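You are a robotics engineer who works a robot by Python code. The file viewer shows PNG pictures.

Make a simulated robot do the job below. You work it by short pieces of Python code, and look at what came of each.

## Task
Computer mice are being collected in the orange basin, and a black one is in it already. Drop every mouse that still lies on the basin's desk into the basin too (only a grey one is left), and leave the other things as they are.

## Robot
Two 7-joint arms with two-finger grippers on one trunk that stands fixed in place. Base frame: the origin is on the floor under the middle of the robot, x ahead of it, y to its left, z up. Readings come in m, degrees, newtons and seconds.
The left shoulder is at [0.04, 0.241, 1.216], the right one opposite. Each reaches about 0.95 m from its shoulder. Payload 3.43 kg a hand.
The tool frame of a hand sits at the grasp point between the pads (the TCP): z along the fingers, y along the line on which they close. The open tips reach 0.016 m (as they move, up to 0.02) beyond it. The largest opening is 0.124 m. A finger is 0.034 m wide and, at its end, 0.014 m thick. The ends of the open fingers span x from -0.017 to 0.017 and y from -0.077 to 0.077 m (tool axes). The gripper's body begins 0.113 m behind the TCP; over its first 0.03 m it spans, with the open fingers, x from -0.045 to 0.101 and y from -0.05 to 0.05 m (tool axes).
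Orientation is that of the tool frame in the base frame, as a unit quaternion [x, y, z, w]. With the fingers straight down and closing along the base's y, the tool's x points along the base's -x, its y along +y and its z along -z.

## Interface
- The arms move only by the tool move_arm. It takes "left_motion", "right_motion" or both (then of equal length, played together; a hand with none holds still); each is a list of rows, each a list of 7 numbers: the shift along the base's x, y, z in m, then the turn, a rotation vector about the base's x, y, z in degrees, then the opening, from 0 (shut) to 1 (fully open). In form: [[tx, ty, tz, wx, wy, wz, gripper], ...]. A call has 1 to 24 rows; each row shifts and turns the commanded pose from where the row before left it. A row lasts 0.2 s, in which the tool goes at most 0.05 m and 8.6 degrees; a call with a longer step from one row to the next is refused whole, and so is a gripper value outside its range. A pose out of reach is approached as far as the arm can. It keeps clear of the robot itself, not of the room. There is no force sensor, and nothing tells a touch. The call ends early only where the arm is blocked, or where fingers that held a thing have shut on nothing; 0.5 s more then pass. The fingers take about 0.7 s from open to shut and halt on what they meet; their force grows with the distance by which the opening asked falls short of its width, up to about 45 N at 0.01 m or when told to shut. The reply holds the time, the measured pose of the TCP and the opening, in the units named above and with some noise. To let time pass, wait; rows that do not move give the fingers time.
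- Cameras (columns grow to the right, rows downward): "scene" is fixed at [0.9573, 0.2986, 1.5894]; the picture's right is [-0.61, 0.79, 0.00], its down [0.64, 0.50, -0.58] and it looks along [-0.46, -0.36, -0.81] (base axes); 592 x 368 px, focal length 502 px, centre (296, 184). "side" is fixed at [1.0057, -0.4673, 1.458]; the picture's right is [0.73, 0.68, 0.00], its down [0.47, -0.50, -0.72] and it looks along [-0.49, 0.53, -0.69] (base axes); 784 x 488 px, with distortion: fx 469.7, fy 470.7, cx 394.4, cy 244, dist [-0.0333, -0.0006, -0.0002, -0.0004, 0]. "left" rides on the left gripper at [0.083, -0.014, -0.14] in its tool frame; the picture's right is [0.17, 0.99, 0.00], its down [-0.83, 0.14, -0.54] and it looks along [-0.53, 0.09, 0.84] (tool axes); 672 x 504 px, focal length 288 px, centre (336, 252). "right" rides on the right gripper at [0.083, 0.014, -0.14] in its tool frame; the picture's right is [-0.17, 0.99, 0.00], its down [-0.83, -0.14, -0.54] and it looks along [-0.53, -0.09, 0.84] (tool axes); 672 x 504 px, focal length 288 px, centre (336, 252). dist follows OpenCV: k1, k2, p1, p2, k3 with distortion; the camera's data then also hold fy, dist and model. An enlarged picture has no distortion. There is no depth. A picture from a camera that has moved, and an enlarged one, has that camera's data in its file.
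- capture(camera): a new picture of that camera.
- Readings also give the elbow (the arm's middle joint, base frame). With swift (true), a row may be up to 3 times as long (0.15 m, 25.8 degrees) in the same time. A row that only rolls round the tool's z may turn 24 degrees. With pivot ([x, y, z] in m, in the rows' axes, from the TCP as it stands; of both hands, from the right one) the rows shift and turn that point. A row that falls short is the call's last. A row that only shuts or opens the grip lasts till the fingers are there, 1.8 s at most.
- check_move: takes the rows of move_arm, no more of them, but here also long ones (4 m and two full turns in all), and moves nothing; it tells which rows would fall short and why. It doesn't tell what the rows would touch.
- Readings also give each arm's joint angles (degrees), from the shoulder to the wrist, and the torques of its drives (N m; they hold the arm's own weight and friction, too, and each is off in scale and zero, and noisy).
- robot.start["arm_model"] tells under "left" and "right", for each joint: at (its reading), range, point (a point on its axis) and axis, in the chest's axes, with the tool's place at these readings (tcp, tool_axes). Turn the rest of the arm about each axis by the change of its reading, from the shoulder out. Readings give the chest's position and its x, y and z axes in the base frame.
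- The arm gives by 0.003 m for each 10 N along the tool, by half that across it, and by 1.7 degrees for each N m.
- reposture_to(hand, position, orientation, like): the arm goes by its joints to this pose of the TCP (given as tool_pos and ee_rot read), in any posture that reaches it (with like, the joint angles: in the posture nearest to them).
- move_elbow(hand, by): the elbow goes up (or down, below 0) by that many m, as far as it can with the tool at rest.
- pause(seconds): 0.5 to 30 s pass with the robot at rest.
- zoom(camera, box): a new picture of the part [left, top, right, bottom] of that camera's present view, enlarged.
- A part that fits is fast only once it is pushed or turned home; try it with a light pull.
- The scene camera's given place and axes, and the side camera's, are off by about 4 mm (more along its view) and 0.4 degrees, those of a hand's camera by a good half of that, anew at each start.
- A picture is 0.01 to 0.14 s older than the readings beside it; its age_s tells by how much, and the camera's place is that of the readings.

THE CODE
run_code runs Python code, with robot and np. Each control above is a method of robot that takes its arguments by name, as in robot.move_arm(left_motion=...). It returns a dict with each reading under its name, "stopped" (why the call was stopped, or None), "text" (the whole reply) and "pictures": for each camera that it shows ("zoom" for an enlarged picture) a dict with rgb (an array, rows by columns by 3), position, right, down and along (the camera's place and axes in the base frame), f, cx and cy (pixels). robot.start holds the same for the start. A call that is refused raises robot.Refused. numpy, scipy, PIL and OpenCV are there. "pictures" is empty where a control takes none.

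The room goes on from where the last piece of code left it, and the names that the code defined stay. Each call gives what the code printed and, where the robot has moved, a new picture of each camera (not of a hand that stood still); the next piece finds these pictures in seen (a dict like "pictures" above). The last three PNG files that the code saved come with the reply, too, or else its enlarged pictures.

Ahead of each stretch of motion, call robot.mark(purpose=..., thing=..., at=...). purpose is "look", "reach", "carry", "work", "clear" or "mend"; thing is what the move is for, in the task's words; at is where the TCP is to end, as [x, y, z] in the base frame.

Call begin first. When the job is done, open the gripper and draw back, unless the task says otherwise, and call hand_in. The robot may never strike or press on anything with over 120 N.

Request:
begin()

```text
The code runs in /workdir/runs/start0.
time_s: 0.0
left_tool_pos: [0.3681, 0.1933, 1.0844]
left_ee_rot: [-0.027, 1.0, -0.001, 0.001]
left_finger_gap: 0.124
left_joint angles: [101.3, 52.0, -80.9, 130.4, -115.3, 122.6, -139.1]
left_joint torques: [15.49, -0.34, 8.89, -3.07, 0.13, 0.01, 0.13]
left_elbow: [0.283, 0.5106, 1.2679]
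right_tool_pos: [0.3992, -0.1151, 1.0433]
right_ee_rot: [-0.024, 1.0, -0.001, 0.0]
right_finger_gap: 0.1242
right_joint angles: [94.1, 37.8, -81.8, 123.3, -122.2, 120.0, -137.5]
right_joint torques: [16.89, -1.3, 8.71, -1.54, 0.09, 0.03, 0.12]
right_elbow: [0.3469, -0.442, 1.2384]
chest position: [0.0004, 0.0007, 1.2151]
chest axes: [[1.0, 0.0, 0.0], [0.0, 1.0, 0.0], [0.0, 0.0, 1.0]]
at 0 s; pictures: scene, right, left, side
```

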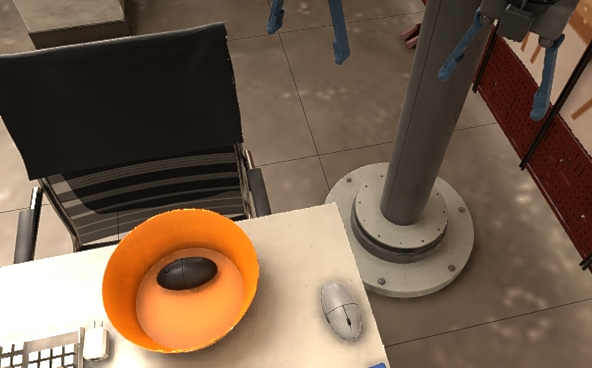

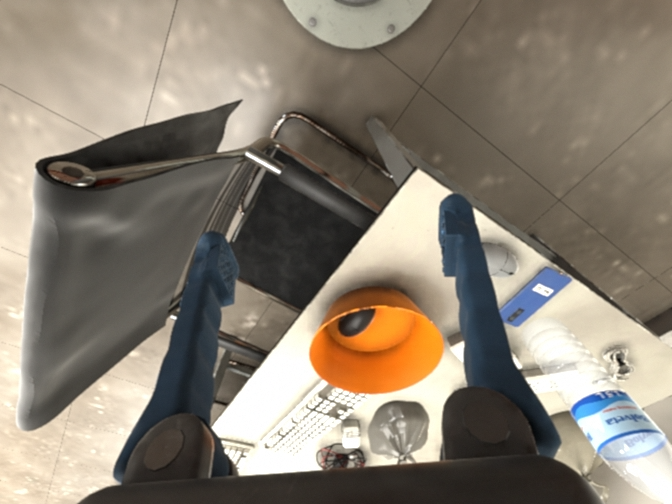

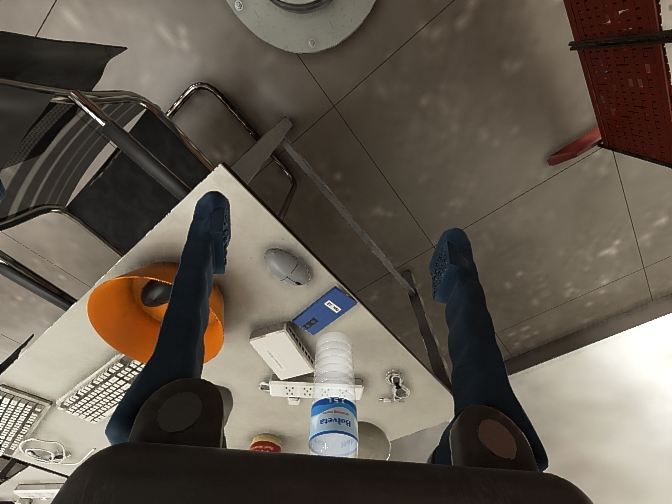

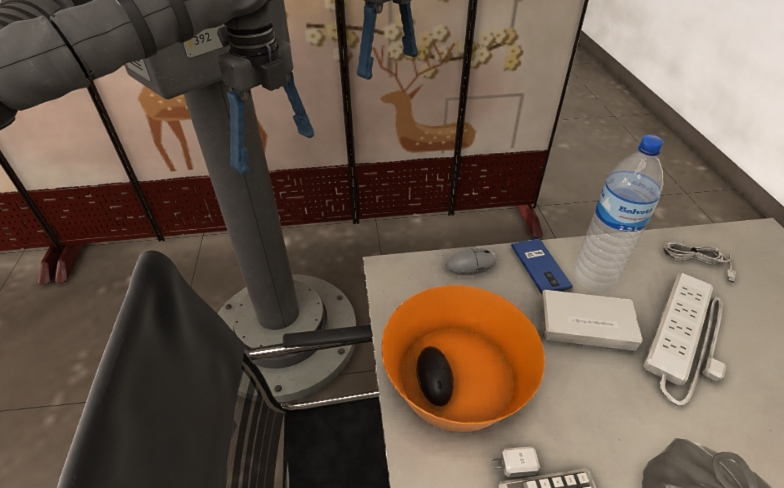

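```python
from PIL import Image
import json
print(robot.start.keys())
for k,p in robot.start['pictures'].items():
    print(k,{a:(b if a!='rgb' else b.shape) for a,b in p.items()})
print(robot.start['arm_model'])
Z={}
Z['scene']=robot.zoom(camera='scene',box=[290,265,400,355])['pictures']['zoom']
Z['side']=robot.zoom(camera='side',box=[420,222,530,300])['pictures']['zoom']
Z['left']=robot.zoom(camera='left',box=[240,225,340,305])['pictures']['zoom']
for k,p in Z.items():
    print(k,{a:(b if a!='rgb' else b.shape) for a,b in p.items()})
```

```text
dict_keys(['stopped', 'text', 'time_s', 'left_tool_pos', 'left_ee_rot', 'left_finger_gap', 'left_joint angles', 'left_joint torques', 'left_elbow', 'right_tool_pos', 'right_ee_rot', 'right_finger_gap', 'right_joint angles', 'right_joint torques', 'right_elbow', 'chest position', 'chest axes', 'pictures', 'arm_model'])
scene {'position': array([0.9573, 0.2986, 1.5894]), 'right': array([-0.613 ,  0.7901,  0.    ]), 'down': array([ 0.6438,  0.4996, -0.5796]), 'along': array([-0.4579, -0.3553, -0.8149]), 'f': 501.6, 'cx': 296.0, 'cy': 184.0, 'age_s': 0.112, 'rgb': (368, 592, 3)}
right {'position': array([ 0.3162, -0.1041,  1.1828]), 'right': array([ 1.176e-01,  9.930e-01, -6.000e-04]), 'down': array([ 0.8362, -0.0987,  0.5394]), 'along': array([ 0.5356, -0.064 , -0.8421]), 'f': 287.5, 'cx': 336.0, 'cy': 252.0, 'age_s': 0.133, 'rgb': (504, 672, 3)}
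left {'position': array([0.2861, 0.1748, 1.2241]), 'right': array([-2.185e-01,  9.759e-01, -3.000e-04]), 'down': array([0.8218, 0.1842, 0.5392]), 'along': array([ 0.5262,  0.1176, -0.8421]), 'f': 287.5, 'cx': 336.0, 'cy': 252.0, 'age_s': 0.121, 'rgb': (504, 672, 3)}
side {'position': array([ 1.0057, -0.4673,  1.458 ]), 'right': array([0.7288, 0.6848, 0.    ]), 'down': array([ 0.4742, -0.5047, -0.7214]), 'along': array([-0.494 ,  0.5257, -0.6926]), 'f': 469.7, 'cx': 394.4, 'cy': 244.0, 'fy': 470.7, 'dist': array([-0.0333, -0.0006, -0.0002, -0.0004,  0.    ]), 'model': 'radial', 'age_s': 0.108, 'rgb': (488, 784, 3)}
{'left': {'at': [101.28, 52.0, -80.94, 130.41, -115.25, 122.59, -139.11], 'range': [[-66.0, 170.0], [-23.0, 147.0], [-147.0, 147.0], [2.0, 144.0], [-164.0, 164.0], [-164.0, 164.0], [-172.0, 172.0]], 'point': [[0.04, 0.1683, 0.0], [0.04, 0.2412, 0.0], [0.1063, 0.3278, 0.0132], [0.284, 0.5109, 0.0537], [0.3309, 0.4136, 0.0793], [0.3685, 0.1933, 0.1145], [0.3685, 0.1932, 0.0595]], 'axis': [[0.0, -1.0, 0.0], [-0.1956, 0.0, 0.9807], [-0.6038, -0.788, -0.1205], [0.3149, -0.0969, -0.9442], [-0.1662, 0.9738, -0.1554], [0.5325, 0.6841, 0.4986], [0.0007, 0.0018, 1.0]], 'slides': [False, False, False, False, False, False, False], 'tcp': [0.3683, 0.1929, -0.1305], 'tool_axes': [[-0.9987, -0.0518, 0.0008], [-0.0518, 0.9987, -0.0018], [-0.0007, -0.0018, -1.0]]}, 'right': {'at': [94.1, 37.85, -81.79, 123.29, -122.23, 119.97, -137.49], 'range': [[-66.0, 170.0], [-23.0, 147.0], [-147.0, 147.0], [2.0, 144.0], [-164.0, 164.0], [-164.0, 164.0], [-172.0, 172.0]], 'point': [[0.04, -0.1684, 0.0], [0.04, -0.2413, 0.0], [0.1265, -0.3087, 0.0062], [0.3471, -0.4416, 0.0265], [0.3848, -0.3388, 0.0444], [0.3997, -0.1148, 0.0726], [0.3997, -0.1148, 0.0176]], 'axis': [[0.0, -1.0, 0.0], [0.0716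, 0.0, -0.9974], [0.7876, -0.6136, 0.0565], [-0.1583, -0.1128, 0.9809], [0.0655, 0.9901, 0.1244], [-0.6158, 0.6088, -0.5002], [0.0001, 0.0001, -1.0]], 'slides': [False, False, False, False, False, False, False], 'tcp': [0.3997, -0.1148, -0.1724], 'tool_axes': [[-0.9988, -0.0491, -0.0001], [-0.0491, 0.9988, 0.0001], [0.0001, 0.0001, -1.0]]}}
scene {'position': array([0.9573, 0.2986, 1.5894]), 'right': array([-0.613 ,  0.7901,  0.    ]), 'down': array([ 0.6438,  0.4996, -0.5796]), 'along': array([-0.4579, -0.3553, -0.8149]), 'f': 2051.1, 'cx': 95.6, 'cy': -331.2, 'age_s': 0.112, 'rgb': (368, 592, 3)}
side {'position': array([ 1.0057, -0.4673,  1.458 ]), 'right': array([0.7288, 0.6848, 0.    ]), 'down': array([ 0.4742, -0.5047, -0.7214]), 'along': array([-0.494 ,  0.5257, -0.6926]), 'f': 2937.4, 'cx': -113.8, 'cy': 137.6, 'age_s': 0.108, 'rgb': (488, 784, 3)}
left {'position': array([0.2861, 0.1748, 1.2241]), 'right': array([-2.185e-01,  9.759e-01, -3.000e-04]), 'down': array([0.8218, 0.1842, 0.5392]), 'along': array([ 0.5262,  0.1176, -0.8421]), 'f': 1811.1, 'cx': 625.8, 'cy': 170.1, 'age_s': 0.121, 'rgb': (504, 672, 3)}
at 0 s; pictures: 002_zoom.png, 003_zoom.png, 004_zoom.png
```

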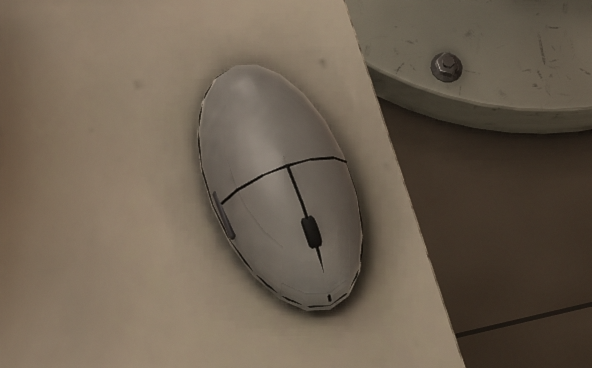

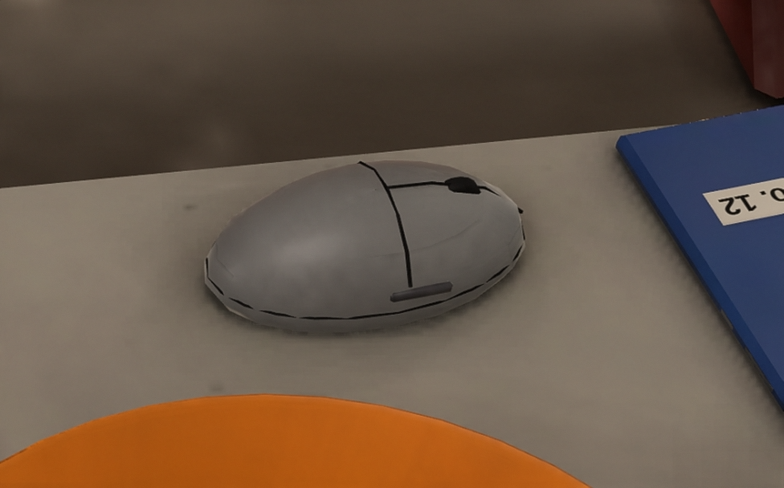

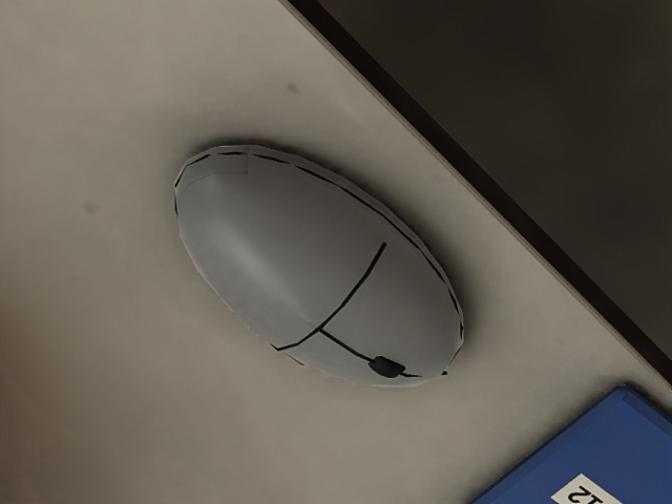

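```python
import cv2
def ray(p,u,v):
    if 'dist' in p and p.get('dist') is not None:
        K=np.array([[p['f'],0,p['cx']],[0,p.get('fy',p['f']),p['cy']],[0,0,1]])
        x,y=cv2.undistortPoints(np.array([[[u,v]]],float),K,np.array(p['dist']))[0,0]
    else:
        x=(u-p['cx'])/p['f'];y=(v-p['cy'])/p['f']
    d=np.array(p['along'])+x*np.array(p['right'])+y*np.array(p['down'])
    return np.array(p['position']),d/np.linalg.norm(d)
def tri(obs):
    A=np.zeros((3,3));b=np.zeros(3);rs=[ray(*o) for o in obs]
    for o,d in rs:
        M=np.eye(3)-np.outer(d,d);A+=M;b+=M@o
    X=np.linalg.solve(A,b)
    return X,[round(float(np.linalg.norm(np.cross(X-o,d))),4) for o,d in rs]
def onz(p,u,v,z):
    o,d=ray(p,u,v);return o+d*(z-o[2])/d[2]
def proj(p,X):
    d=np.array(X)-p['position'];z=d@p['along']
    x=d@p['right']/z;y=d@p['down']/z
    if p.get('dist') is not None:
        k=p['dist'];r2=x*x+y*y;s=1+k[0]*r2+k[1]*r2*r2;x*=s;y*=s
    return np.array([p['cx']+p['f']*x,p['cy']+p.get('fy',p['f'])*y])
np.set_printoptions(precision=4,suppress=True)
F={'T':[(288,166),(387,187),(320,328)],'wheel':[(311,232),(462,184),(387,367)],'s1':[(323,63),(189,207),(292,88)],'s2':[(137,85),(217,386),(90,208)],
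'seamR':[(221,204),(410,286),(277,350)],'seamL':[(347,161),(360,162),(385,243)],'nose':[(329,298),(521,210),(445,374)]}
for n,px in F.items():
    print(n,tri([(Z[k],*q) for k,q in zip(['scene','side','left'],px)]))
Z['bs']=robot.zoom(camera='scene',box=[70,195,330,365])['pictures']['zoom']
Z['bd']=robot.zoom(camera='side',box=[340,235,660,440])['pictures']['zoom']
Z['br']=robot.zoom(camera='right',box=[230,260,520,480])['pictures']['zoom']
```

```text
T (array([0.6494, 0.1581, 0.7659]), [0.0032, 0.0021, 0.0022])
wheel (array([0.6648, 0.1811, 0.7607]), [0.0029, 0.002, 0.0021])
s1 (array([0.5859, 0.136 , 0.729 ]), [0.0038, 0.0023, 0.0026])
s2 (array([0.6456, 0.0765, 0.7296]), [0.003, 0.002, 0.0022])
seamR (array([0.6743, 0.1429, 0.7485]), [0.0028, 0.0035, 0.003])
seamL (array([0.626 , 0.1744, 0.7493]), [0.003, 0.0016, 0.0024])
nose (array([0.6778, 0.2008, 0.7433]), [0.003, 0.0021, 0.002])
at 0 s; pictures: 005_zoom.png, 006_zoom.png, 007_zoom.png
```

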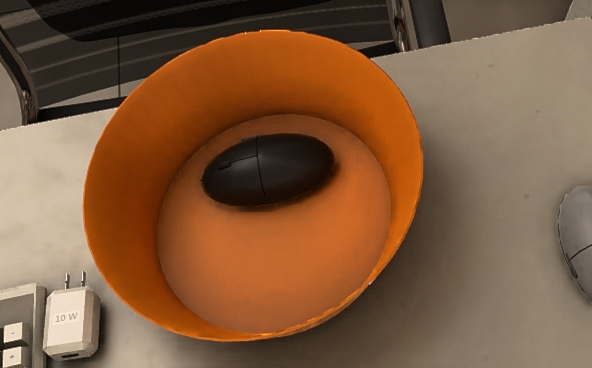

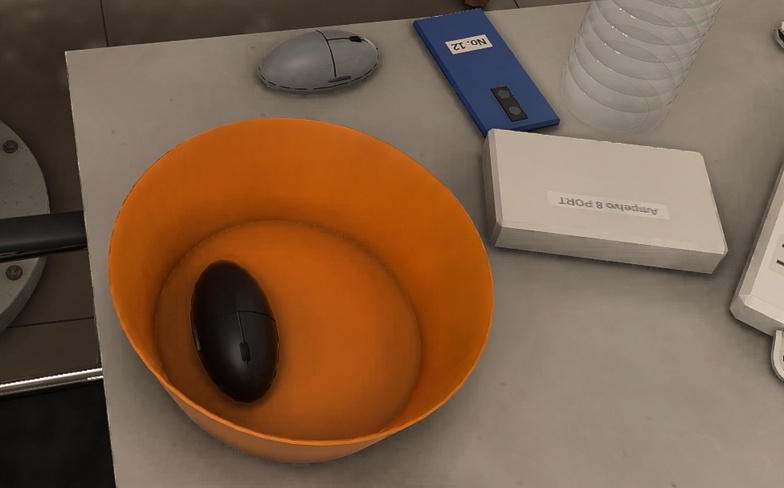

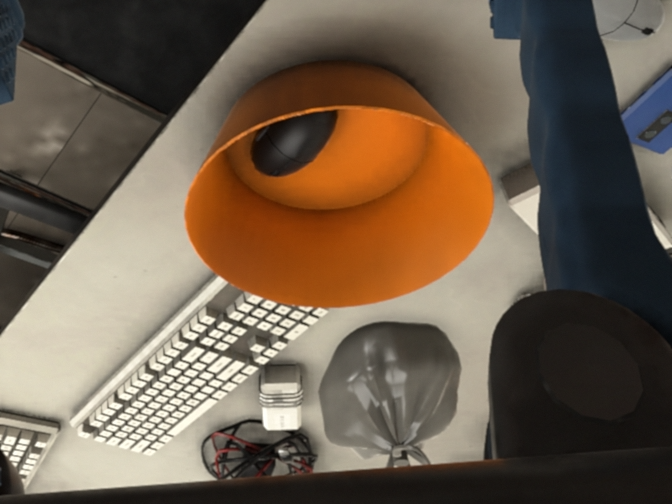

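```python
from scipy.optimize import least_squares
rim={'bs':[(83,210),(100,140),(140,85),(200,45),(270,30),(340,42),(400,92),(423,165),(405,235),(360,294),(300,332),(240,341),(170,329),(110,285)],
'bd':[(108,265),(130,192),(190,139),(275,118),(360,133),(440,183),(485,250),(493,305),(470,375),(400,428),(320,444),(240,430),(170,386),(125,325)],
'br':[(185,215),(205,163),(260,123),(340,106),(420,119),(475,155),(494,203),(470,252),(410,292),(330,307),(260,297),(205,262)]}
def fitc(obs,x0):
    def r(x):
        return [np.linalg.norm(onz(Z[k],*q,x[2])[:2]-x[:2])-x[3] for k in obs for q in obs[k]]
    s=least_squares(r,x0);return s.x,np.abs(s.fun).max()
print('rim',fitc(rim,[.7,0,.85,.13]))
fl={'bs':[(157,230),(175,175),(230,125),(285,114),(345,132),(385,180),(390,225),(185,300),(240,331)],'bd':[(153,315),(175,262),(225,227),(280,220),(350,241),(405,290),(422,345),(410,400)],'br':[(240,180),(280,205),(330,209),(390,195),(425,155)]}
print('floor',fitc(fl,[.7,0,.74,.1]))
print('black T',tri([(Z['bs'],257,155),(Z['bd'],238,312)]))
for k,qs in {'bs':[(202,181),(335,160),(262,134),(266,205)],'bd':[(218,261),(250,402),(192,320),(279,335)]}.items():
    print(k,[onz(Z[k],*q,0.748) for q in qs])
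# mouse outline
out={'scene':[(243,66),(215,80),(199,120),(199,165),(214,215),(240,262),(280,297),(320,310),(350,293),(362,255),(359,205),(347,161),(320,112),(285,78)],
'left':[(176,185),(190,158),(230,146),(290,155),(350,183),(410,227),(450,280),(464,330),(445,372),(400,387),(340,378),(280,352),(220,300),(184,240)],
'side':[(206,270),(225,303),(270,320),(340,325),(420,316),(490,287),(524,245)]}
for k in out:
    P=np.array([onz(Z[k],*q,0.743)[:2] for q in out[k]])
    if len(P)>8:
        e=cv2.fitEllipse((P*1000).astype(np.float32));print(k,e)
    else: print(P)
S=robot.start['pictures']
print('cap',tri([(S['side'],651,142),(S['right'],665,500)]))
print('bottle base',onz(S['side'],597,279,0.73),onz(S['left'],333,350,0.73))
print('phone',[onz(Z['bd'],*q,0.738) for q in [(414,20),(482,10),(559,120),(486,133)]])
print('corner',tri([(S['side'],363,257),(S['scene'],336,203),(S['left'],221,164),(S['right'],416,167)]))
robot.zoom(camera='side',box=[500,110,784,488])
robot.zoom(camera='left',box=[0,300,280,504])
robot.zoom(camera='left',box=[210,270,490,480])
```

```text
rim (array([ 0.7914, -0.0793,  0.8202,  0.1293]), np.float64(0.006213526192628965))
floor (array([ 0.7909, -0.079 ,  0.7356,  0.0967]), np.float64(0.005904902672444048))
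black T (array([ 0.7663, -0.1109,  0.7651]), [0.0014, 0.0014])
bs [array([ 0.8061, -0.139 ,  0.748 ]), array([ 0.7236, -0.0641,  0.748 ]), array([ 0.7441, -0.1306,  0.748 ]), array([ 0.7885, -0.0813,  0.748 ])]
bd [array([ 0.7229, -0.0787,  0.748 ]), array([ 0.8123, -0.1505,  0.748 ]), array([ 0.7418, -0.1301,  0.748 ]), array([ 0.7953, -0.0965,  0.748 ])]
scene ((647.6353759765625, 158.166259765625), (63.04903030395508, 112.9923324584961), 145.36717224121094)
left ((647.3946533203125, 153.51095581054688), (69.21728515625, 113.60176086425781), 143.1749725341797)
[[0.6179 0.1021]
 [0.632  0.0946]
 [0.6476 0.0988]
 [0.6658 0.1128]
 [0.6826 0.1342]
 [0.6919 0.1609]
 [0.689  0.185 ]]
cap (array([0.8606, 0.2885, 1.046 ]), [0.0126, 0.0126])
bottle base [0.8674 0.2985 0.73  ] [0.893  0.3026 0.73  ]
phone [array([0.6805, 0.2583, 0.738 ]), array([0.7202, 0.3144, 0.738 ]), array([0.8407, 0.2377, 0.738 ]), array([0.8024, 0.1816, 0.738 ])]
corner (array([0.4623, 0.0116, 0.7258]), [0.0007, 0.0057, 0.0028, 0.0054])
at 0 s; pictures: 008_zoom.png, 009_zoom.png, 010_zoom.png
```

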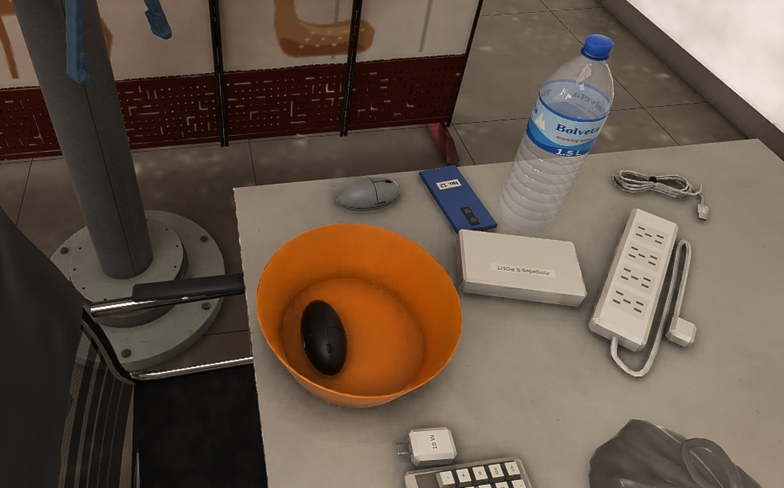

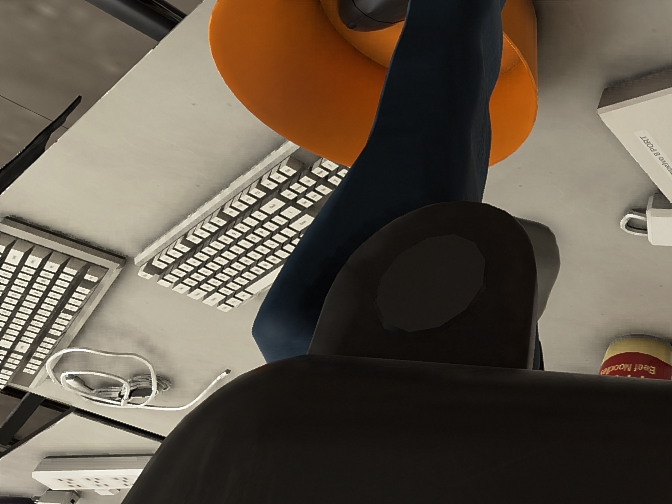

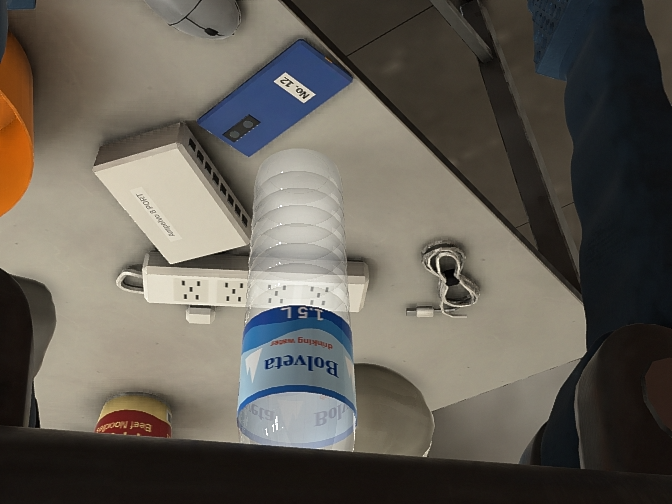

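```python
from scipy.spatial.transform import Rotation as R, Slerp
print('chair top',tri([(S['scene'],224,24),(S['side'],150,255),(S['right'],40,165)]))
AM=robot.start['arm_model'];CH=np.array(robot.start['chest position'])
def fk(h,q):
    m=AM[h];Rm=np.eye(3);t=np.zeros(3);pts=[]
    for i in range(7):
        p=np.array(m['point'][i]);a=np.array(m['axis'][i]);a/=np.linalg.norm(a)
        pts.append(Rm@p+t+CH)
        Ri=R.from_rotvec(a*np.radians(q[i]-m['at'][i])).as_matrix()
        t=t+Rm@(p-Ri@p);Rm=Rm@Ri
    return Rm@np.array(m['tcp'])+t+CH,Rm@np.array(m['tool_axes']).T,pts
for e in [2,10,20,30,40,50]:
    q=list(AM['right']['at']);q[3]=e
    _,_,pts=fk('right',q);print(e,np.linalg.norm(pts[5]-pts[1]))
Z['g1']=robot.zoom(camera='side',box=[170,20,370,180])['pictures']['zoom']
Z['g2']=robot.zoom(camera='scene',box=[410,0,592,130])['pictures']['zoom']
Z['g3']=robot.zoom(camera='right',box=[390,180,530,300])['pictures']['zoom']
```

```text
chair top (array([ 0.3588, -0.3562,  0.9342]), [0.0013, 0.0064, 0.0072])
2 0.6999912921548129
10 0.7018032595892221
20 0.6992715460859557
30 0.6914302096870808
40 0.678339351636004
50 0.6600993537340875
at 0 s; pictures: 011_zoom.png, 012_zoom.png, 013_zoom.png
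```

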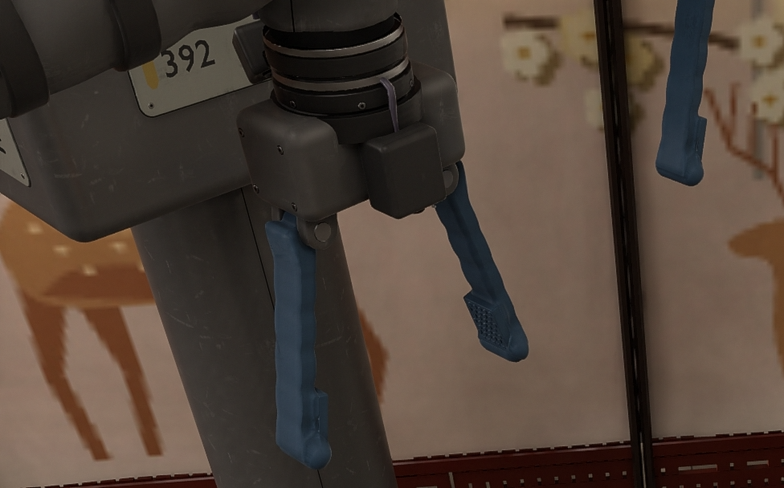

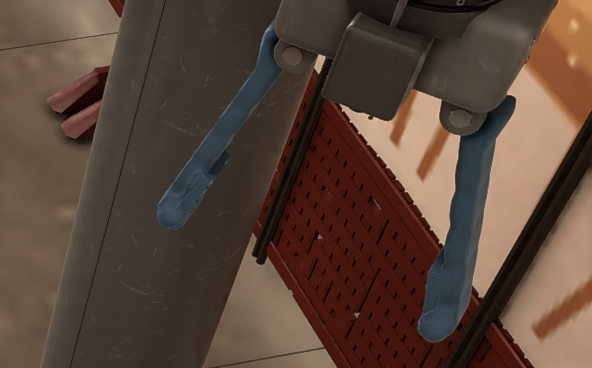

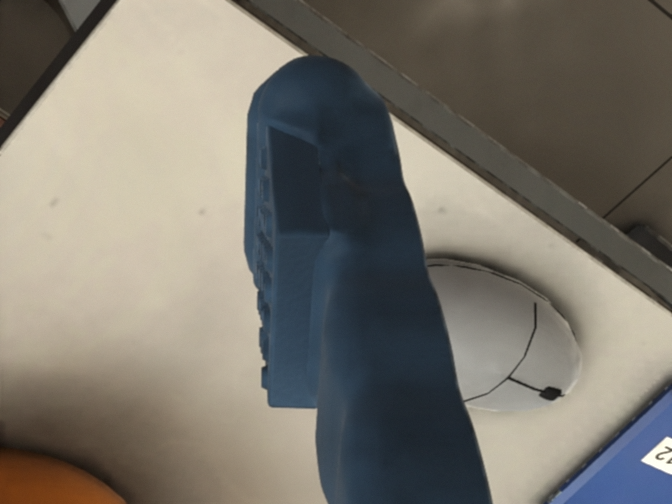

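```python
st=robot.start
def toolpt(h,p,u,v,x,rd=None):
    rd=rd or st
    Rt=R.from_quat(rd[h+'_ee_rot']).as_matrix();P=np.array(rd[h+'_tool_pos'])
    o,d=ray(p,u,v);o=Rt.T@(o-P);d=Rt.T@d
    return o+d*(x-o[0])/d[0]
for n,q,x in [('pivL',(291,56),-.017),('pivR',(460,118),-.017),('tipL',(171,214),-.017),('tipR',(436,326),-.017),('padL top',(224,165),-.015),('padL bot',(195,208),-.015),('padR top',(428,272),-.015),('padR bot',(421,315),-.015),('heelR',(514,100),-.012),('boxL',(323,92),-.045),('boxR',(395,120),-.045)]:
    print(n,toolpt('left',Z['g2'],*q,x))
Rt=R.from_quat(st['right_ee_rot']).as_matrix();P=np.array(st['right_tool_pos'])
for n,q,x in [('pad top near',(268,406),.015),('pad bot near',(268,125),.015),('pad bot far',(247,250),-.017),('tip',(310,57),.017),('inner tip near',(250,105),.015)]:
    print(n,toolpt('right',Z['g3'],*q,x))
Z['g4']=robot.zoom(camera='side',box=[215,75,335,180])['pictures']['zoom']
Z['g5']=robot.zoom(camera='scene',box=[255,0,365,70])['pictures']['zoom']
```

```text
pivL [-0.017  -0.0354 -0.1088]
pivR [-0.017   0.0408 -0.1096]
tipL [-0.017  -0.065  -0.0001]
tipR [-0.017   0.074  -0.0011]
padL top [-0.015  -0.048  -0.0392]
padL bot [-0.015  -0.0547 -0.008 ]
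padR top [-0.015   0.059  -0.0271]
padR bot [-0.015   0.0656 -0.0019]
heelR [-0.012   0.0566 -0.1229]
boxL [-0.045  -0.0122 -0.1174]
boxR [-0.045   0.0195 -0.1172]
pad top near [ 0.015   0.042  -0.0589]
pad bot near [ 0.015   0.0579 -0.008 ]
pad bot far [-0.017   0.0632  0.0154]
tip [0.017  0.067  0.0048]
inner tip near [ 0.015   0.0576 -0.002 ]
at 0 s; pictures: 014_zoom.png, 015_zoom.png
```

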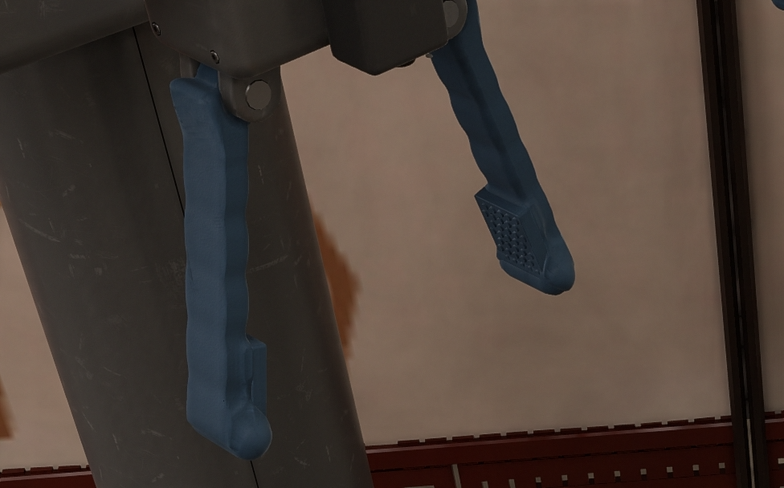

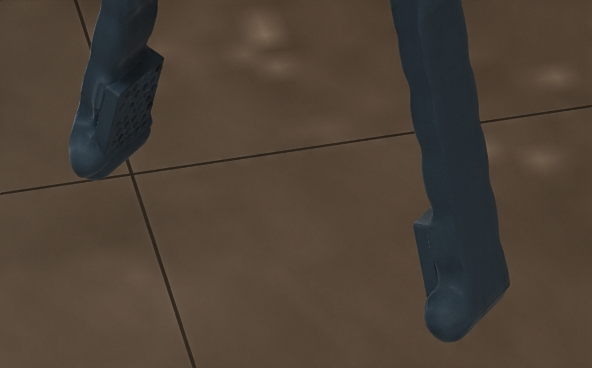

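```python
from scipy.optimize import minimize
from scipy.spatial import cKDTree
def ori(a,t,r=0):
    a,t=np.radians([a,t])
    z=np.array([np.sin(t)*np.cos(a),np.sin(t)*np.sin(a),-np.cos(t)]);x=np.array([np.cos(t)*np.cos(a),np.cos(t)*np.sin(a),np.sin(t)])
    return R.from_rotvec(np.radians(r)*np.array([np.cos(a),np.sin(a),0])).as_matrix()@np.c_[x,np.cross(z,x),z]
def mouse_pts(c,a,z0):
    P=[]
    for ph in np.linspace(0,2*np.pi,48,endpoint=False):
        for s,h in [(0.92,0),(0.98,.005),(1,.011),(.95,.019),(.85,.025),(.7,.03),(.5,.034),(.25,.036)]:
            P.append([.0565*s*np.cos(ph),.033*s*np.sin(ph),h])
    return np.array(P)@R.from_euler('z',a,degrees=True).as_matrix().T+[c[0],c[1],z0]
def hand_pts(gap):
    P=[]
    for z in np.linspace(-.113,.02,24):
        k=(z+.113)/.125
        yi=.036+(gap/2-.036)*k; yo=.054+(gap/2+.016-.054)*k
        for x in np.linspace(-.017,.017,5):
            for y in (yi,yo,-yi,-yo):P.append([x,y,z])
    for z in np.linspace(-.2,-.113,16):
        for y in np.linspace(-.055,.055,15):P.append([-.045,y,z])
        for x in np.linspace(-.045,.1,15):P+= [[x,.055,z],[x,-.055,z]]
    return np.array(P)
BC=np.array([.7912,-.0792])
bas=np.array([[BC[0]+(.0967+.0326*k)*np.cos(p),BC[1]+(.0967+.0326*k)*np.sin(p),.734+.087*k] for k in np.linspace(0,1,30) for p in np.linspace(0,2*np.pi,240)])
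Tb=cKDTree(bas);blk=mouse_pts([.765,-.108],-40,.732);Tk=cKDTree(blk);Tk2=cKDTree(blk[:,:2])
SH=np.array([.0404,-.2406,1.2151])
HP=hand_pts(.085)
def evalp(x,tg):
    G=np.array([.648,.153,.757]);Rg=ori(55.5,tg)
    M=(mouse_pts(G,55.5,.729)-G)@Rg
    Rr=ori(x[3]*100,x[4]*100);P=x[:3]
    H=HP@Rr.T+P;Mw=M@Rr.T+P
    return dict(reach=np.linalg.norm(P-.245*Rr[:,2]-SH),hb=Tb.query(H)[0].min(),hk=Tk.query(H)[0].min(),mb=Tb.query(Mw)[0].min(),mk=Tk2.query(Mw[:,:2])[0].min(),low=Mw[:,2].min()-.733,rad=np.linalg.norm(Mw[:,:2]-BC,axis=1).max())
for tg,dmax in [(25,10),(25,15),(25,20),(30,10)]:
    def cons(x):
        e=evalp(x,tg);return np.array([.693-e['reach'],e['hb']-.011,e['hk']-.008,e['mb']-.008,e['mk']-.006,e['low']-.004,.095-e['rad'],(tg+dmax)/100-x[4]])*100
    s=minimize(lambda x:x[2]*100,[.81,-.04,.79,0,.38],constraints={'type':'ineq','fun':cons},method='COBYLA',options={'rhobeg':.005,'maxiter':1500})
    print(tg,dmax,s.x,{k:round(v,4) for k,v in evalp(s.x,tg).items()})
```

```text
25 10 [ 0.8049 -0.0424  0.7909 -0.016   0.35  ] {'reach': np.float64(0.693), 'hb': np.float64(0.011), 'hk': np.float64(0.0088), 'mb': np.float64(0.0276), 'mk': np.float64(0.0061), 'low': np.float64(0.0213), 'rad': np.float64(0.0835)}
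25 15 [ 0.8099 -0.0452  0.7868 -0.0066  0.3929] {'reach': np.float64(0.688), 'hb': np.float64(0.0111), 'hk': np.float64(0.0098), 'mb': np.float64(0.024), 'mk': np.float64(0.0061), 'low': np.float64(0.0139), 'rad': np.float64(0.0871)}
25 20 [ 0.8099 -0.0452  0.7868 -0.0066  0.3929] {'reach': np.float64(0.688), 'hb': np.float64(0.0111), 'hk': np.float64(0.0098), 'mb': np.float64(0.024), 'mk': np.float64(0.0061), 'low': np.float64(0.0139), 'rad': np.float64(0.0871)}
30 10 [ 0.8111 -0.044   0.791  -0.0022  0.3864] {'reach': np.float64(0.6889), 'hb': np.float64(0.011), 'hk': np.float64(0.0134), 'mb': np.float64(0.023), 'mk': np.float64(0.0067), 'low': np.float64(0.0225), 'rad': np.float64(0.0881)}
at 0 s; pictures: none, as the robot has not moved
```

```python
def rot(Ra,Rb): return np.degrees(R.from_matrix(Rb@Ra.T).as_rotvec())
def rows_from(poses,P0,R0):
    rows=[]
    for P,Rm,g in poses:
        rows.append([*map(float,P-P0),*map(float,rot(R0,Rm)),float(g)]);P0,R0=P,Rm
    return rows
def ease(n,r=.25):
    t=(np.arange(n)+.5)/n;v=np.minimum(1,np.minimum(t,1-t)/r+.15);s=np.cumsum(v);return s/s[-1]
P0=np.array(st['right_tool_pos']);R0=R.from_quat(st['right_ee_rot']).as_matrix()
G=np.array([.648,.153,.757]);Rg=ori(55.5,25)
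PRE=G-.085*Rg[:,2]
sl=Slerp([0,1],R.from_matrix([R0,Rg]))
C=PRE-.09*Rg[:,2]
poses=[((1-s)**2*P0+2*s*(1-s)*C+s*s*PRE,sl(min(s,1)).as_matrix(),1-.15*s) for s in ease(19,.2)]
rows1=rows_from(poses,P0,R0)
A=np.array(rows1);print(np.linalg.norm(A[:,:3],axis=1).max(),np.linalg.norm(A[:,3:6],axis=1).max(),PRE)
rest=rows_from([(G,Rg,.85),(G+[0,0,.13],Rg,0),(np.array([.785,-.042,.885]),ori(-1,37),0),(np.array([.811,-.044,.782]),ori(-1,39),0)],PRE,Rg)
print(robot.check_move(right_motion=rows1+rest))
```

```text
0.03520930459437232 7.9059351462099645 [0.6277 0.1234 0.834 ]
{'stopped': None, 'text': 'every row is in reach', 'every row is in reach': '', 'pictures': {}}
at 0 s; pictures: scene, side
```

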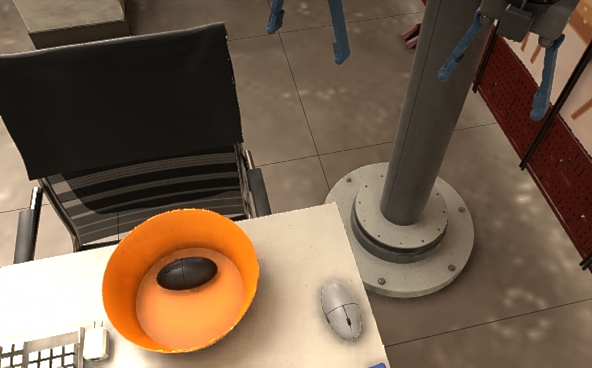

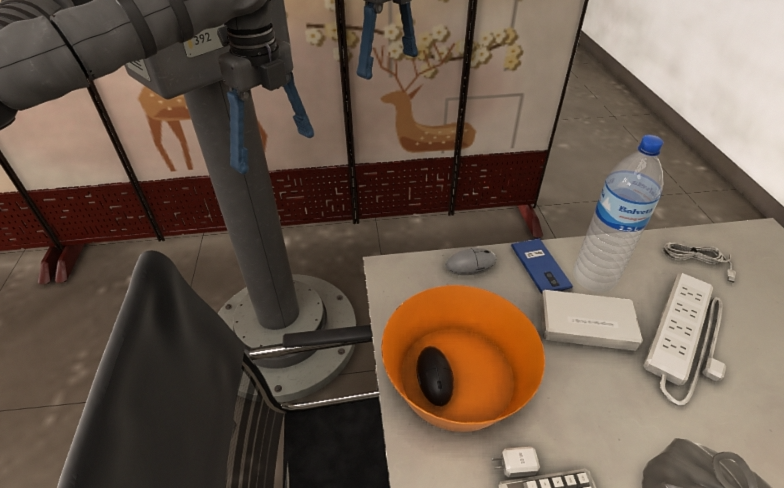

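```python
robot.mark(purpose='reach',thing='grey mouse',at=G.tolist())
r1=robot.move_arm(right_motion=rows1)
print(r1['text'])
c=robot.capture(camera='right')['pictures']['right']
u,v=proj(c,[.648,.153,.745]);print(u,v)
Z['r1']=robot.zoom(camera='right',box=[int(u-110),int(v-100),int(u+110),int(v+100)])['pictures']['zoom']
```

```text
time_s: 4.3
left_tool_pos: [0.3682, 0.1932, 1.0844]
left_ee_rot: [-0.027, 1.0, -0.001, 0.001]
left_finger_gap: 0.124
left_joint angles: [101.3, 52.0, -80.9, 130.4, -115.3, 122.6, -139.1]
left_joint torques: [15.27, -0.05, 9.07, -3.19, 0.2, -0.01, 0.17]
left_elbow: [0.283, 0.5106, 1.2679]
right_tool_pos: [0.6286, 0.1236, 0.8355]
right_ee_rot: [0.863, 0.455, 0.193, -0.101]
right_finger_gap: 0.105
right_joint angles: [63.5, 3.3, -73.4, 66.4, -143.9, 79.0, -19.1]
right_joint torques: [22.16, -3.68, 7.77, 4.31, 0.15, -0.43, 0.16]
right_elbow: [0.372, -0.2316, 1.0602]
right joints allow a turn about the tool's z of: [200.0, -170.0]
chest position: [0.0004, 0.0007, 1.2151]
chest axes: [[1.0, 0.0, 0.0], [0.0, 1.0, 0.0], [0.0, 0.0, 1.0]]
336.8881683671295 191.48019251461074
at 5 s; pictures: scene, right, side, 020_zoom.png
```

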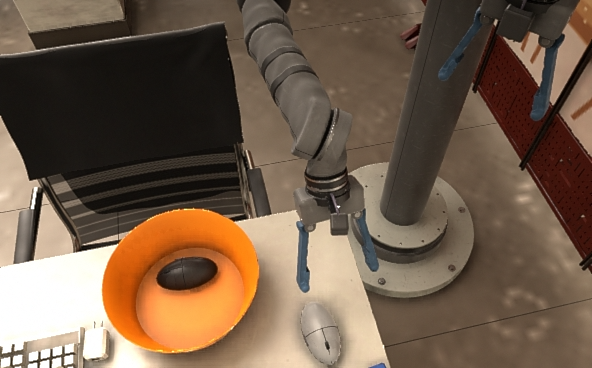

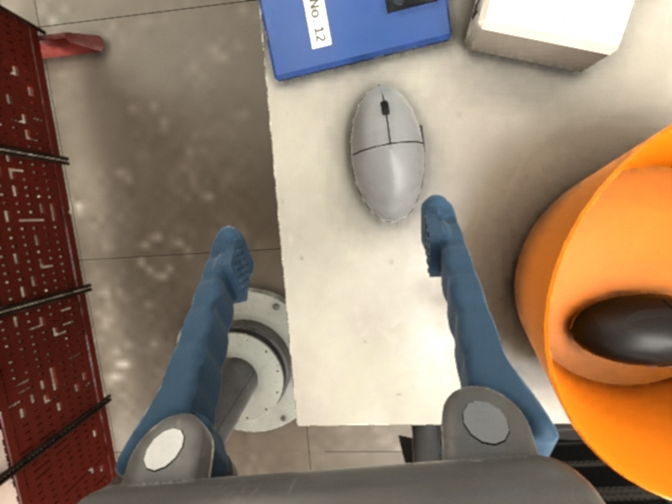

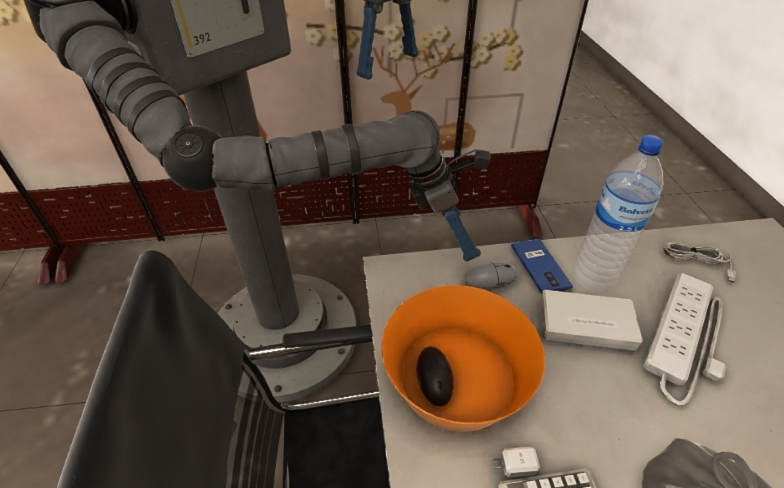

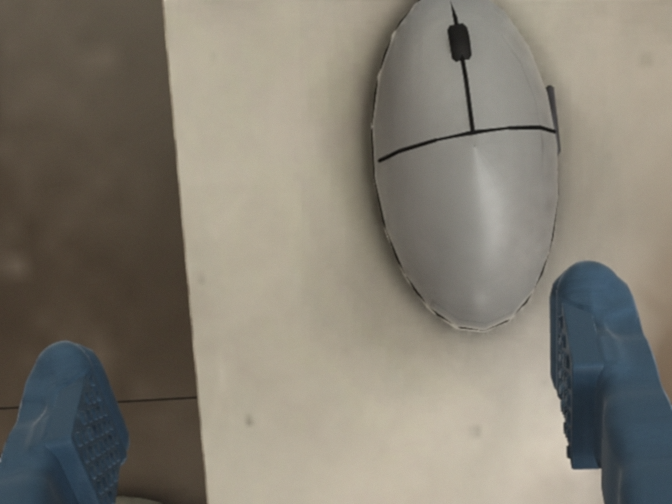

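```python
Z['s2']=robot.zoom(camera='scene',box=[267,285,377,368])['pictures']['zoom']
Z['d2']=robot.zoom(camera='side',box=[435,235,545,313])['pictures']['zoom']
Z['r2']=robot.zoom(camera='right',box=[260,60,500,280])['pictures']['zoom']
print(onz(Z['r1'],472,132,.766))
```

```text
[0.7018 0.1494 0.766 ]
at 5 s; pictures: 022_zoom.png, 023_zoom.png, 024_zoom.png
```

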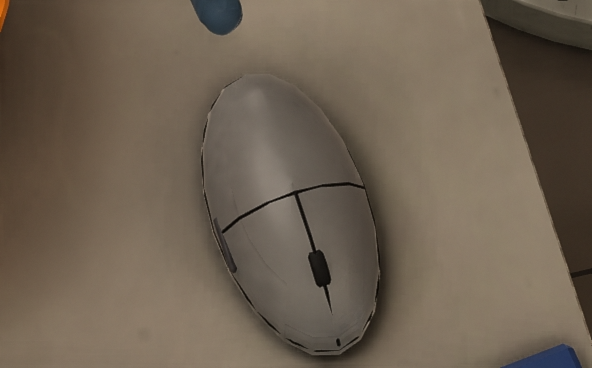

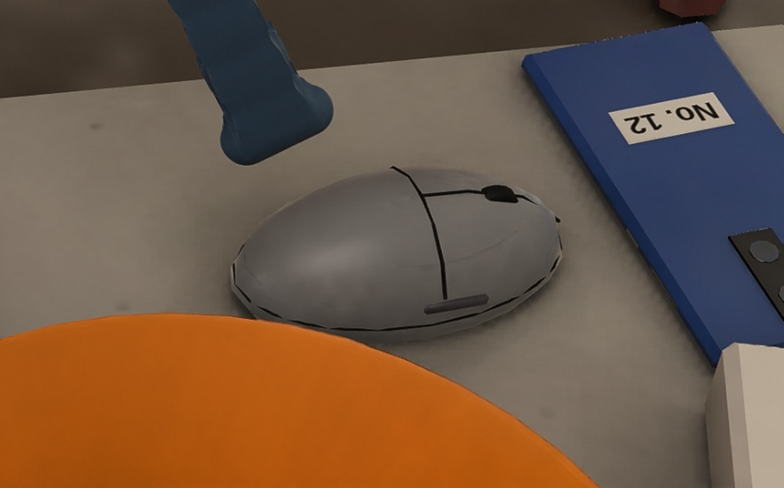

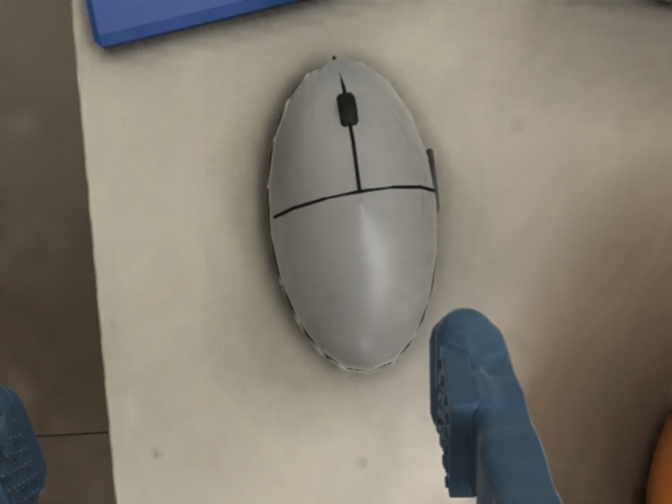

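```python
print('still?',onz(Z['r1'],472,132,.766),onz(Z['r2'],359,190,.766))
F2={'T':[(296,193),(423,196),(359,190)],'wheel':[(319,268),(499,193),(347,109)],'seamR':[(223,232),(445,298),(436,191)],'seamL':[(364,187),(392,167),(274,217)],'nose':[(339,343),(558,219),(334,57)],'s3':[(144,333),(547,412),(517,125)]}
for n,px in F2.items(): print(n,tri([(Z[k],*q) for k,q in zip(['s2','d2','r2'],px)]))
# small bundle adjustment with camera priors
obs=[]
for n,px in F.items():
    for k,cam,q in zip(['scene','side','left'],[0,1,2],px):obs.append((n,k,cam,q))
for n,px in F2.items():
    for k,cam,q in zip(['s2','d2','r2'],[0,1,3],px):obs.append((n+'_n',k,cam,q))
obs+=[('s1','r2',3,(156,454)),('s2','r2',3,(362,463)),('s1','g3',3,(443,211)),('T','g3',3,(509,377)),('wheel','g3',3,(550,393))]
names=sorted({o[0] for o in obs})
X0=np.array([tri([(Z[k],*q) for n2,k,c_,q in obs if n2==n])[0] for n in names])
def adj(p,d):
    B=np.c_[p['right'],p['down'],p['along']];B2=B@R.from_rotvec(d[3:]).as_matrix()
    q=dict(p);q['position']=p['position']+B@d[:3];q['right'],q['down'],q['along']=B2.T;return q
def res(x):
    D=x[:24].reshape(4,6);X=x[24:].reshape(-1,3);r=[]
    for n,k,cam,q in obs:r+=list((proj(adj(Z[k],D[cam]),X[names.index(n)])-q)/2)
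    for i in range(4):
        s=1 if i<2 else .55
        r+=list(D[i]/(s*np.array([.003,.003,.005,.005,.005,.005])))
    return r
s=least_squares(res,np.r_[np.zeros(24),X0.ravel()],loss='soft_l1',x_scale=.003)
D=s.x[:24].reshape(4,6);XX=dict(zip(names,s.x[24:].reshape(-1,3)));print(D,np.abs(s.fun).max())
for n in names:print(n,XX[n])
pr=adj(Z['r2'],D[3])
ol=[(335,60),(305,76),(284,108),(271,160),(269,215),(280,280),(303,332),(335,365),(362,372),(395,361),(421,322),(435,262),(437,200),(426,145),(400,96),(365,66)]
P=np.array([onz(pr,*q,XX['T_n'][2]-.023)[:2] for q in ol]);print(cv2.fitEllipse((P*1000).astype(np.float32)))
```

```text
still? [0.7018 0.1494 0.766 ] [0.702  0.1497 0.766 ]
T (array([0.7028, 0.1529, 0.7621]), [0.0027, 0.0017, 0.0029])
wheel (array([0.7186, 0.1758, 0.7568]), [0.0024, 0.0012, 0.0027])
seamR (array([0.7264, 0.1359, 0.7443]), [0.0032, 0.0015, 0.0036])
seamL (array([0.6796, 0.1697, 0.7461]), [0.0025, 0.0033, 0.0041])
nose (array([0.7321, 0.1956, 0.7391]), [0.0027, 0.0014, 0.0027])
s3 (array([0.7703, 0.1329, 0.7256]), [0.0023, 0.0018, 0.003])
[[-0.002  -0.0009 -0.0001  0.0034 -0.0035  0.0005]
 [-0.0001 -0.0009  0.001   0.0019 -0.0015 -0.0006]
 [-0.0009 -0.0006 -0.0003  0.001  -0.002   0.0016]
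 [ 0.0008 -0.0018 -0.0008  0.001   0.0029 -0.0012]] 3.3759632464822573
T [0.6483 0.1547 0.769 ]
T_n [0.7036 0.1499 0.7693]
nose [0.6766 0.1972 0.7465]
nose_n [0.7325 0.1918 0.7468]
s1 [0.585  0.1326 0.7327]
s2 [0.6443 0.0736 0.7328]
s3_n [0.7703 0.1304 0.7324]
seamL [0.6247 0.1706 0.7528]
seamL_n [0.6807 0.1662 0.754 ]
seamR [0.6733 0.1392 0.7516]
seamR_n [0.727  0.1332 0.7512]
wheel [0.6636 0.1775 0.7637]
wheel_n [0.7191 0.1724 0.7643]
((700.7726440429688, 145.85983276367188), (60.31475067138672, 110.46562194824219), 144.19839477539062)
at 5 s; pictures: none, as the robot has not moved
```

```python
def W(rd,h,p): return np.array(rd[h+'_tool_pos'])+R.from_quat(rd[h+'_ee_rot']).as_matrix()@np.array(p)
rr=.0077;a=.017-rr;b=.077-rr;cz=.016-rr;b2=b-.0096;c2=cz+.0021
known=[('g2',0,(171,214),W(st,'left',[-a,-b,cz])),('g2',0,(436,325),W(st,'left',[-a,b,cz])),
('g5',0,(90,158),W(st,'right',[-a,-b,cz])),('g5',0,(448,318),W(st,'right',[-a,b,cz])),
('g4',1,(249,438),W(st,'right',[-a,-b,cz])),('g4',1,(556,276),W(st,'right',[-a,b,cz])),
('d2',1,(245,141),W(r1,'right',[-a,b2,c2])),('d2',1,(309,108),W(r1,'right',[a,b2,c2])),
('s2',0,(222,13),W(r1,'right',[a,b2,c2])),('r1',3,(591,299),W(r1,'right',[a,b2,c2])),('r1',3,(64,375),W(r1,'right',[a,-b2,c2]))]
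for k,cam,q,X in known: print(k,q,proj(Z[k],X),proj(adj(Z[k],D[cam]),X),'r px',round(rr*Z[k]['f']/((X-Z[k]['position'])@Z[k]['along']),1))
def res2(x):
    r=res(x);D=x[:24].reshape(4,6)
    for k,cam,q,X in known:
        sg=.001*Z[k]['f']/((X-Z[k]['position'])@Z[k]['along'])
        r+=list((proj(adj(Z[k],D[cam]),X)-q)/sg)
    return r
s2=least_squares(res2,s.x,loss='soft_l1',x_scale=.003)
D=s2.x[:24].reshape(4,6);XX=dict(zip(names,s2.x[24:].reshape(-1,3)));print(D,s2.fun[-22:])
for n in names:print(n,XX[n])
pr=adj(Z['r2'],D[3])
P=np.array([onz(pr,*q,XX['T_n'][2]-.023)[:2] for q in ol]);print(cv2.fitEllipse((P*1000).astype(np.float32)))
for k,cam in [('bs',0),('bd',1),('br',3)]:Z[k+'a']=adj(Z[k],D[cam])
print('rim',fitc({k+'a':v for k,v in rim.items()},[.7,0,.85,.13]));print('floor',fitc({k+'a':v for k,v in fl.items()},[.7,0,.74,.1]))
print('black T',tri([(Z['bsa'],257,155),(Z['bda'],238,312)]))
```

```text
g2 (171, 214) [165.8858 214.5828] [174.5254 220.8219] r px 14.7
g2 (436, 325) [424.4133 325.7666] [434.0153 331.8398] r px 15.7
g5 (90, 158) [ 80.9099 148.6068] [ 95.7941 161.3473] r px 23.3
g5 (448, 318) [434.8599 310.5703] [449.8498 322.6395] r px 24.6
g4 (249, 438) [243.158  430.8962] [246.3449 437.0194] r px 22.6
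g4 (556, 276) [548.7093 269.9713] [552.1845 275.9444] r px 20.5
d2 (245, 141) [247.6699 130.5279] [252.8822 139.4069] r px 25.3
d2 (309, 108) [303.2395 103.7466] [308.5558 112.6296] r px 25.3
s2 (222, 13) [208.8184   5.4454] [222.1837  15.7176] r px 21.0
r1 (591, 299) [598.4316 284.1532] [591.1403 294.1413] r px 35.0
r1 (64, 375) [ 80.741  362.6986] [ 76.1949 370.9928] r px 32.8
[[-0.0009  0.0007  0.0017  0.0038 -0.004   0.0043]
 [-0.0004 -0.0014 -0.0017  0.0005 -0.0013 -0.0002]
 [-0.0008 -0.0007 -0.0001  0.0012 -0.0018  0.0018]
 [ 0.0017 -0.0028  0.0004  0.0001  0.0019 -0.0004]] [ 1.0927  1.0347 -1.1366  0.4988  0.2006 -0.49   -0.6894 -0.5164  0.0471
 -0.345  -0.8951 -0.003   2.1334 -1.343  -0.4587  0.5724  0.0961  0.0313
 -0.2304 -0.4638  1.774  -0.1132]
T [0.6489 0.1548 0.7678]
T_n [0.7043 0.1499 0.7683]
nose [0.6773 0.1974 0.7453]
nose_n [0.7333 0.1917 0.7458]
s1 [0.5855 0.1328 0.7313]
s2 [0.6448 0.0736 0.7315]
s3_n [0.771  0.1302 0.7313]
seamL [0.6255 0.1708 0.7517]
seamL_n [0.6815 0.1662 0.753 ]
seamR [0.6739 0.1393 0.7505]
seamR_n [0.7276 0.1331 0.7502]
wheel [0.6642 0.1777 0.7625]
wheel_n [0.7198 0.1723 0.7633]
((701.4756469726562, 145.84188842773438), (60.19655227661133, 110.24858093261719), 144.16343688964844)
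rim (array([ 0.7893, -0.0805,  0.8206,  0.1292]), np.float64(0.002289494972520817))
floor (array([ 0.7894, -0.081 ,  0.7356,  0.0971]), np.float64(0.003113842779317061))
black T (array([ 0.7674, -0.1142,  0.7723]), [0.0009, 0.0009])
at 5 s; pictures: none, as the robot has not moved
```

```python
BC=np.array([.7893,-.0807])
bas=np.array([[BC[0]+(.097+.0325*k)*np.cos(p),BC[1]+(.097+.0325*k)*np.sin(p),.735+.087*k] for k in np.linspace(0,1,30) for p in np.linspace(0,2*np.pi,240)]);Tb=cKDTree(bas)
hd=54.5;dv=np.array([np.cos(np.radians(hd)),np.sin(np.radians(hd)),0])
MC=np.array([.7015,.146,.7575]);G2=MC-.002*dv;Rg2=ori(hd,35)
print('reach',np.linalg.norm(G2-.245*Rg2[:,2]-SH))
Tm=cKDTree(mouse_pts(MC,hd,.731))
def bez(Ps,s):
    Ps=[np.array(p,float) for p in Ps]
    while len(Ps)>1:Ps=[(1-s)*a+s*b for a,b in zip(Ps[:-1],Ps[1:])]
    return Ps[0]
sl=Slerp([0,1],R.from_matrix([Rg,Rg2]))
cp=[PRE,G2-.035*dv+[0,0,.075],G2-.018*dv+[0,0,.05],G2]
poses=[(bez(cp,s),sl(min(1,s*1.4)).as_matrix(),.85-.07*min(1,s*1.5)) for s in ease(9,.3)]
for P,Rm,g in poses:
    H=hand_pts(g*.124)@Rm.T+P;print(P,round(Tb.query(H)[0].min(),3),round(Tm.query(H)[0].min(),3),round(H[:,2].min(),4),round(np.linalg.norm(P-.245*Rm[:,2]-SH),3))
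rows2=rows_from(poses,PRE,Rg)
ck=robot.check_move(right_motion=rows2+rows_from([(G2+[0,0,.13],Rg2,0),(np.array([.785,-.042,.885]),ori(-1,37),0),(np.array([.811,-.044,.78]),ori(-1,39),0)],G2,Rg2));print(ck['text'])
ok=ck['text']=='every row is in reach' and min(min(Tb.query(hand_pts(g*.124)@Rm.T+P)[0].min(),Tm.query(hand_pts(g*.124)@Rm.T+P)[0].min()) for P,Rm,g in poses)>.011
if ok:
    robot.mark(purpose='reach',thing='grey mouse',at=G2.tolist())
    r2=robot.move_arm(right_motion=rows2);print(r2['text'])
    robot.zoom(camera='scene',box=[257,265,397,368]);robot.zoom(camera='side',box=[425,215,555,313]);robot.zoom(camera='left',box=[215,220,345,330])
```

```text
reach 0.6882434905869032
[0.6348 0.1225 0.8337] 0.058 0.054 0.8083 0.622
[0.6481 0.1214 0.8318] 0.05 0.052 0.8063 0.63
[0.6634 0.1217 0.8268] 0.042 0.048 0.8011 0.639
[0.675  0.1239 0.819 ] 0.038 0.042 0.793 0.647
[0.6838 0.1276 0.8082] 0.035 0.034 0.7822 0.655
[0.6904 0.1324 0.7945] 0.033 0.025 0.7684 0.662
[0.6956 0.138  0.7779] 0.031 0.019 0.7518 0.674
[0.6989 0.1423 0.7644] 0.023 0.016 0.7383 0.684
[0.7003 0.1444 0.7575] 0.022 0.016 0.7314 0.688
every row is in reach
time_s: 7.1
left_tool_pos: [0.3682, 0.1933, 1.0844]
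left_ee_rot: [-0.027, 1.0, -0.001, 0.001]
left_finger_gap: 0.124
left_joint angles: [101.3, 52.0, -80.9, 130.4, -115.3, 122.6, -139.1]
left_joint torques: [15.36, 0.01, 8.69, -3.09, 0.13, -0.03, 0.18]
left_elbow: [0.283, 0.5106, 1.2679]
right_tool_pos: [0.7014, 0.1453, 0.7569]
right_ee_rot: [0.846, 0.439, 0.268, -0.14]
right_finger_gap: 0.0965
right_joint angles: [59.0, -10.0, -63.7, 30.9, -132.5, 52.9, -37.4]
right_joint torques: [23.07, -6.07, 4.46, 5.24, 0.29, -0.52, 0.08]
right_elbow: [0.3501, -0.1501, 1.0467]
right joints allow a turn about the tool's z of: [220.0, -140.0]
chest position: [0.0004, 0.0008, 1.2151]
chest axes: [[1.0, 0.0, 0.0], [0.0, 1.0, 0.0], [0.0, 0.0, 1.0]]
at 7 s; pictures: scene, right, side, 027_zoom.png, 028_zoom.png, 029_zoom.png
```

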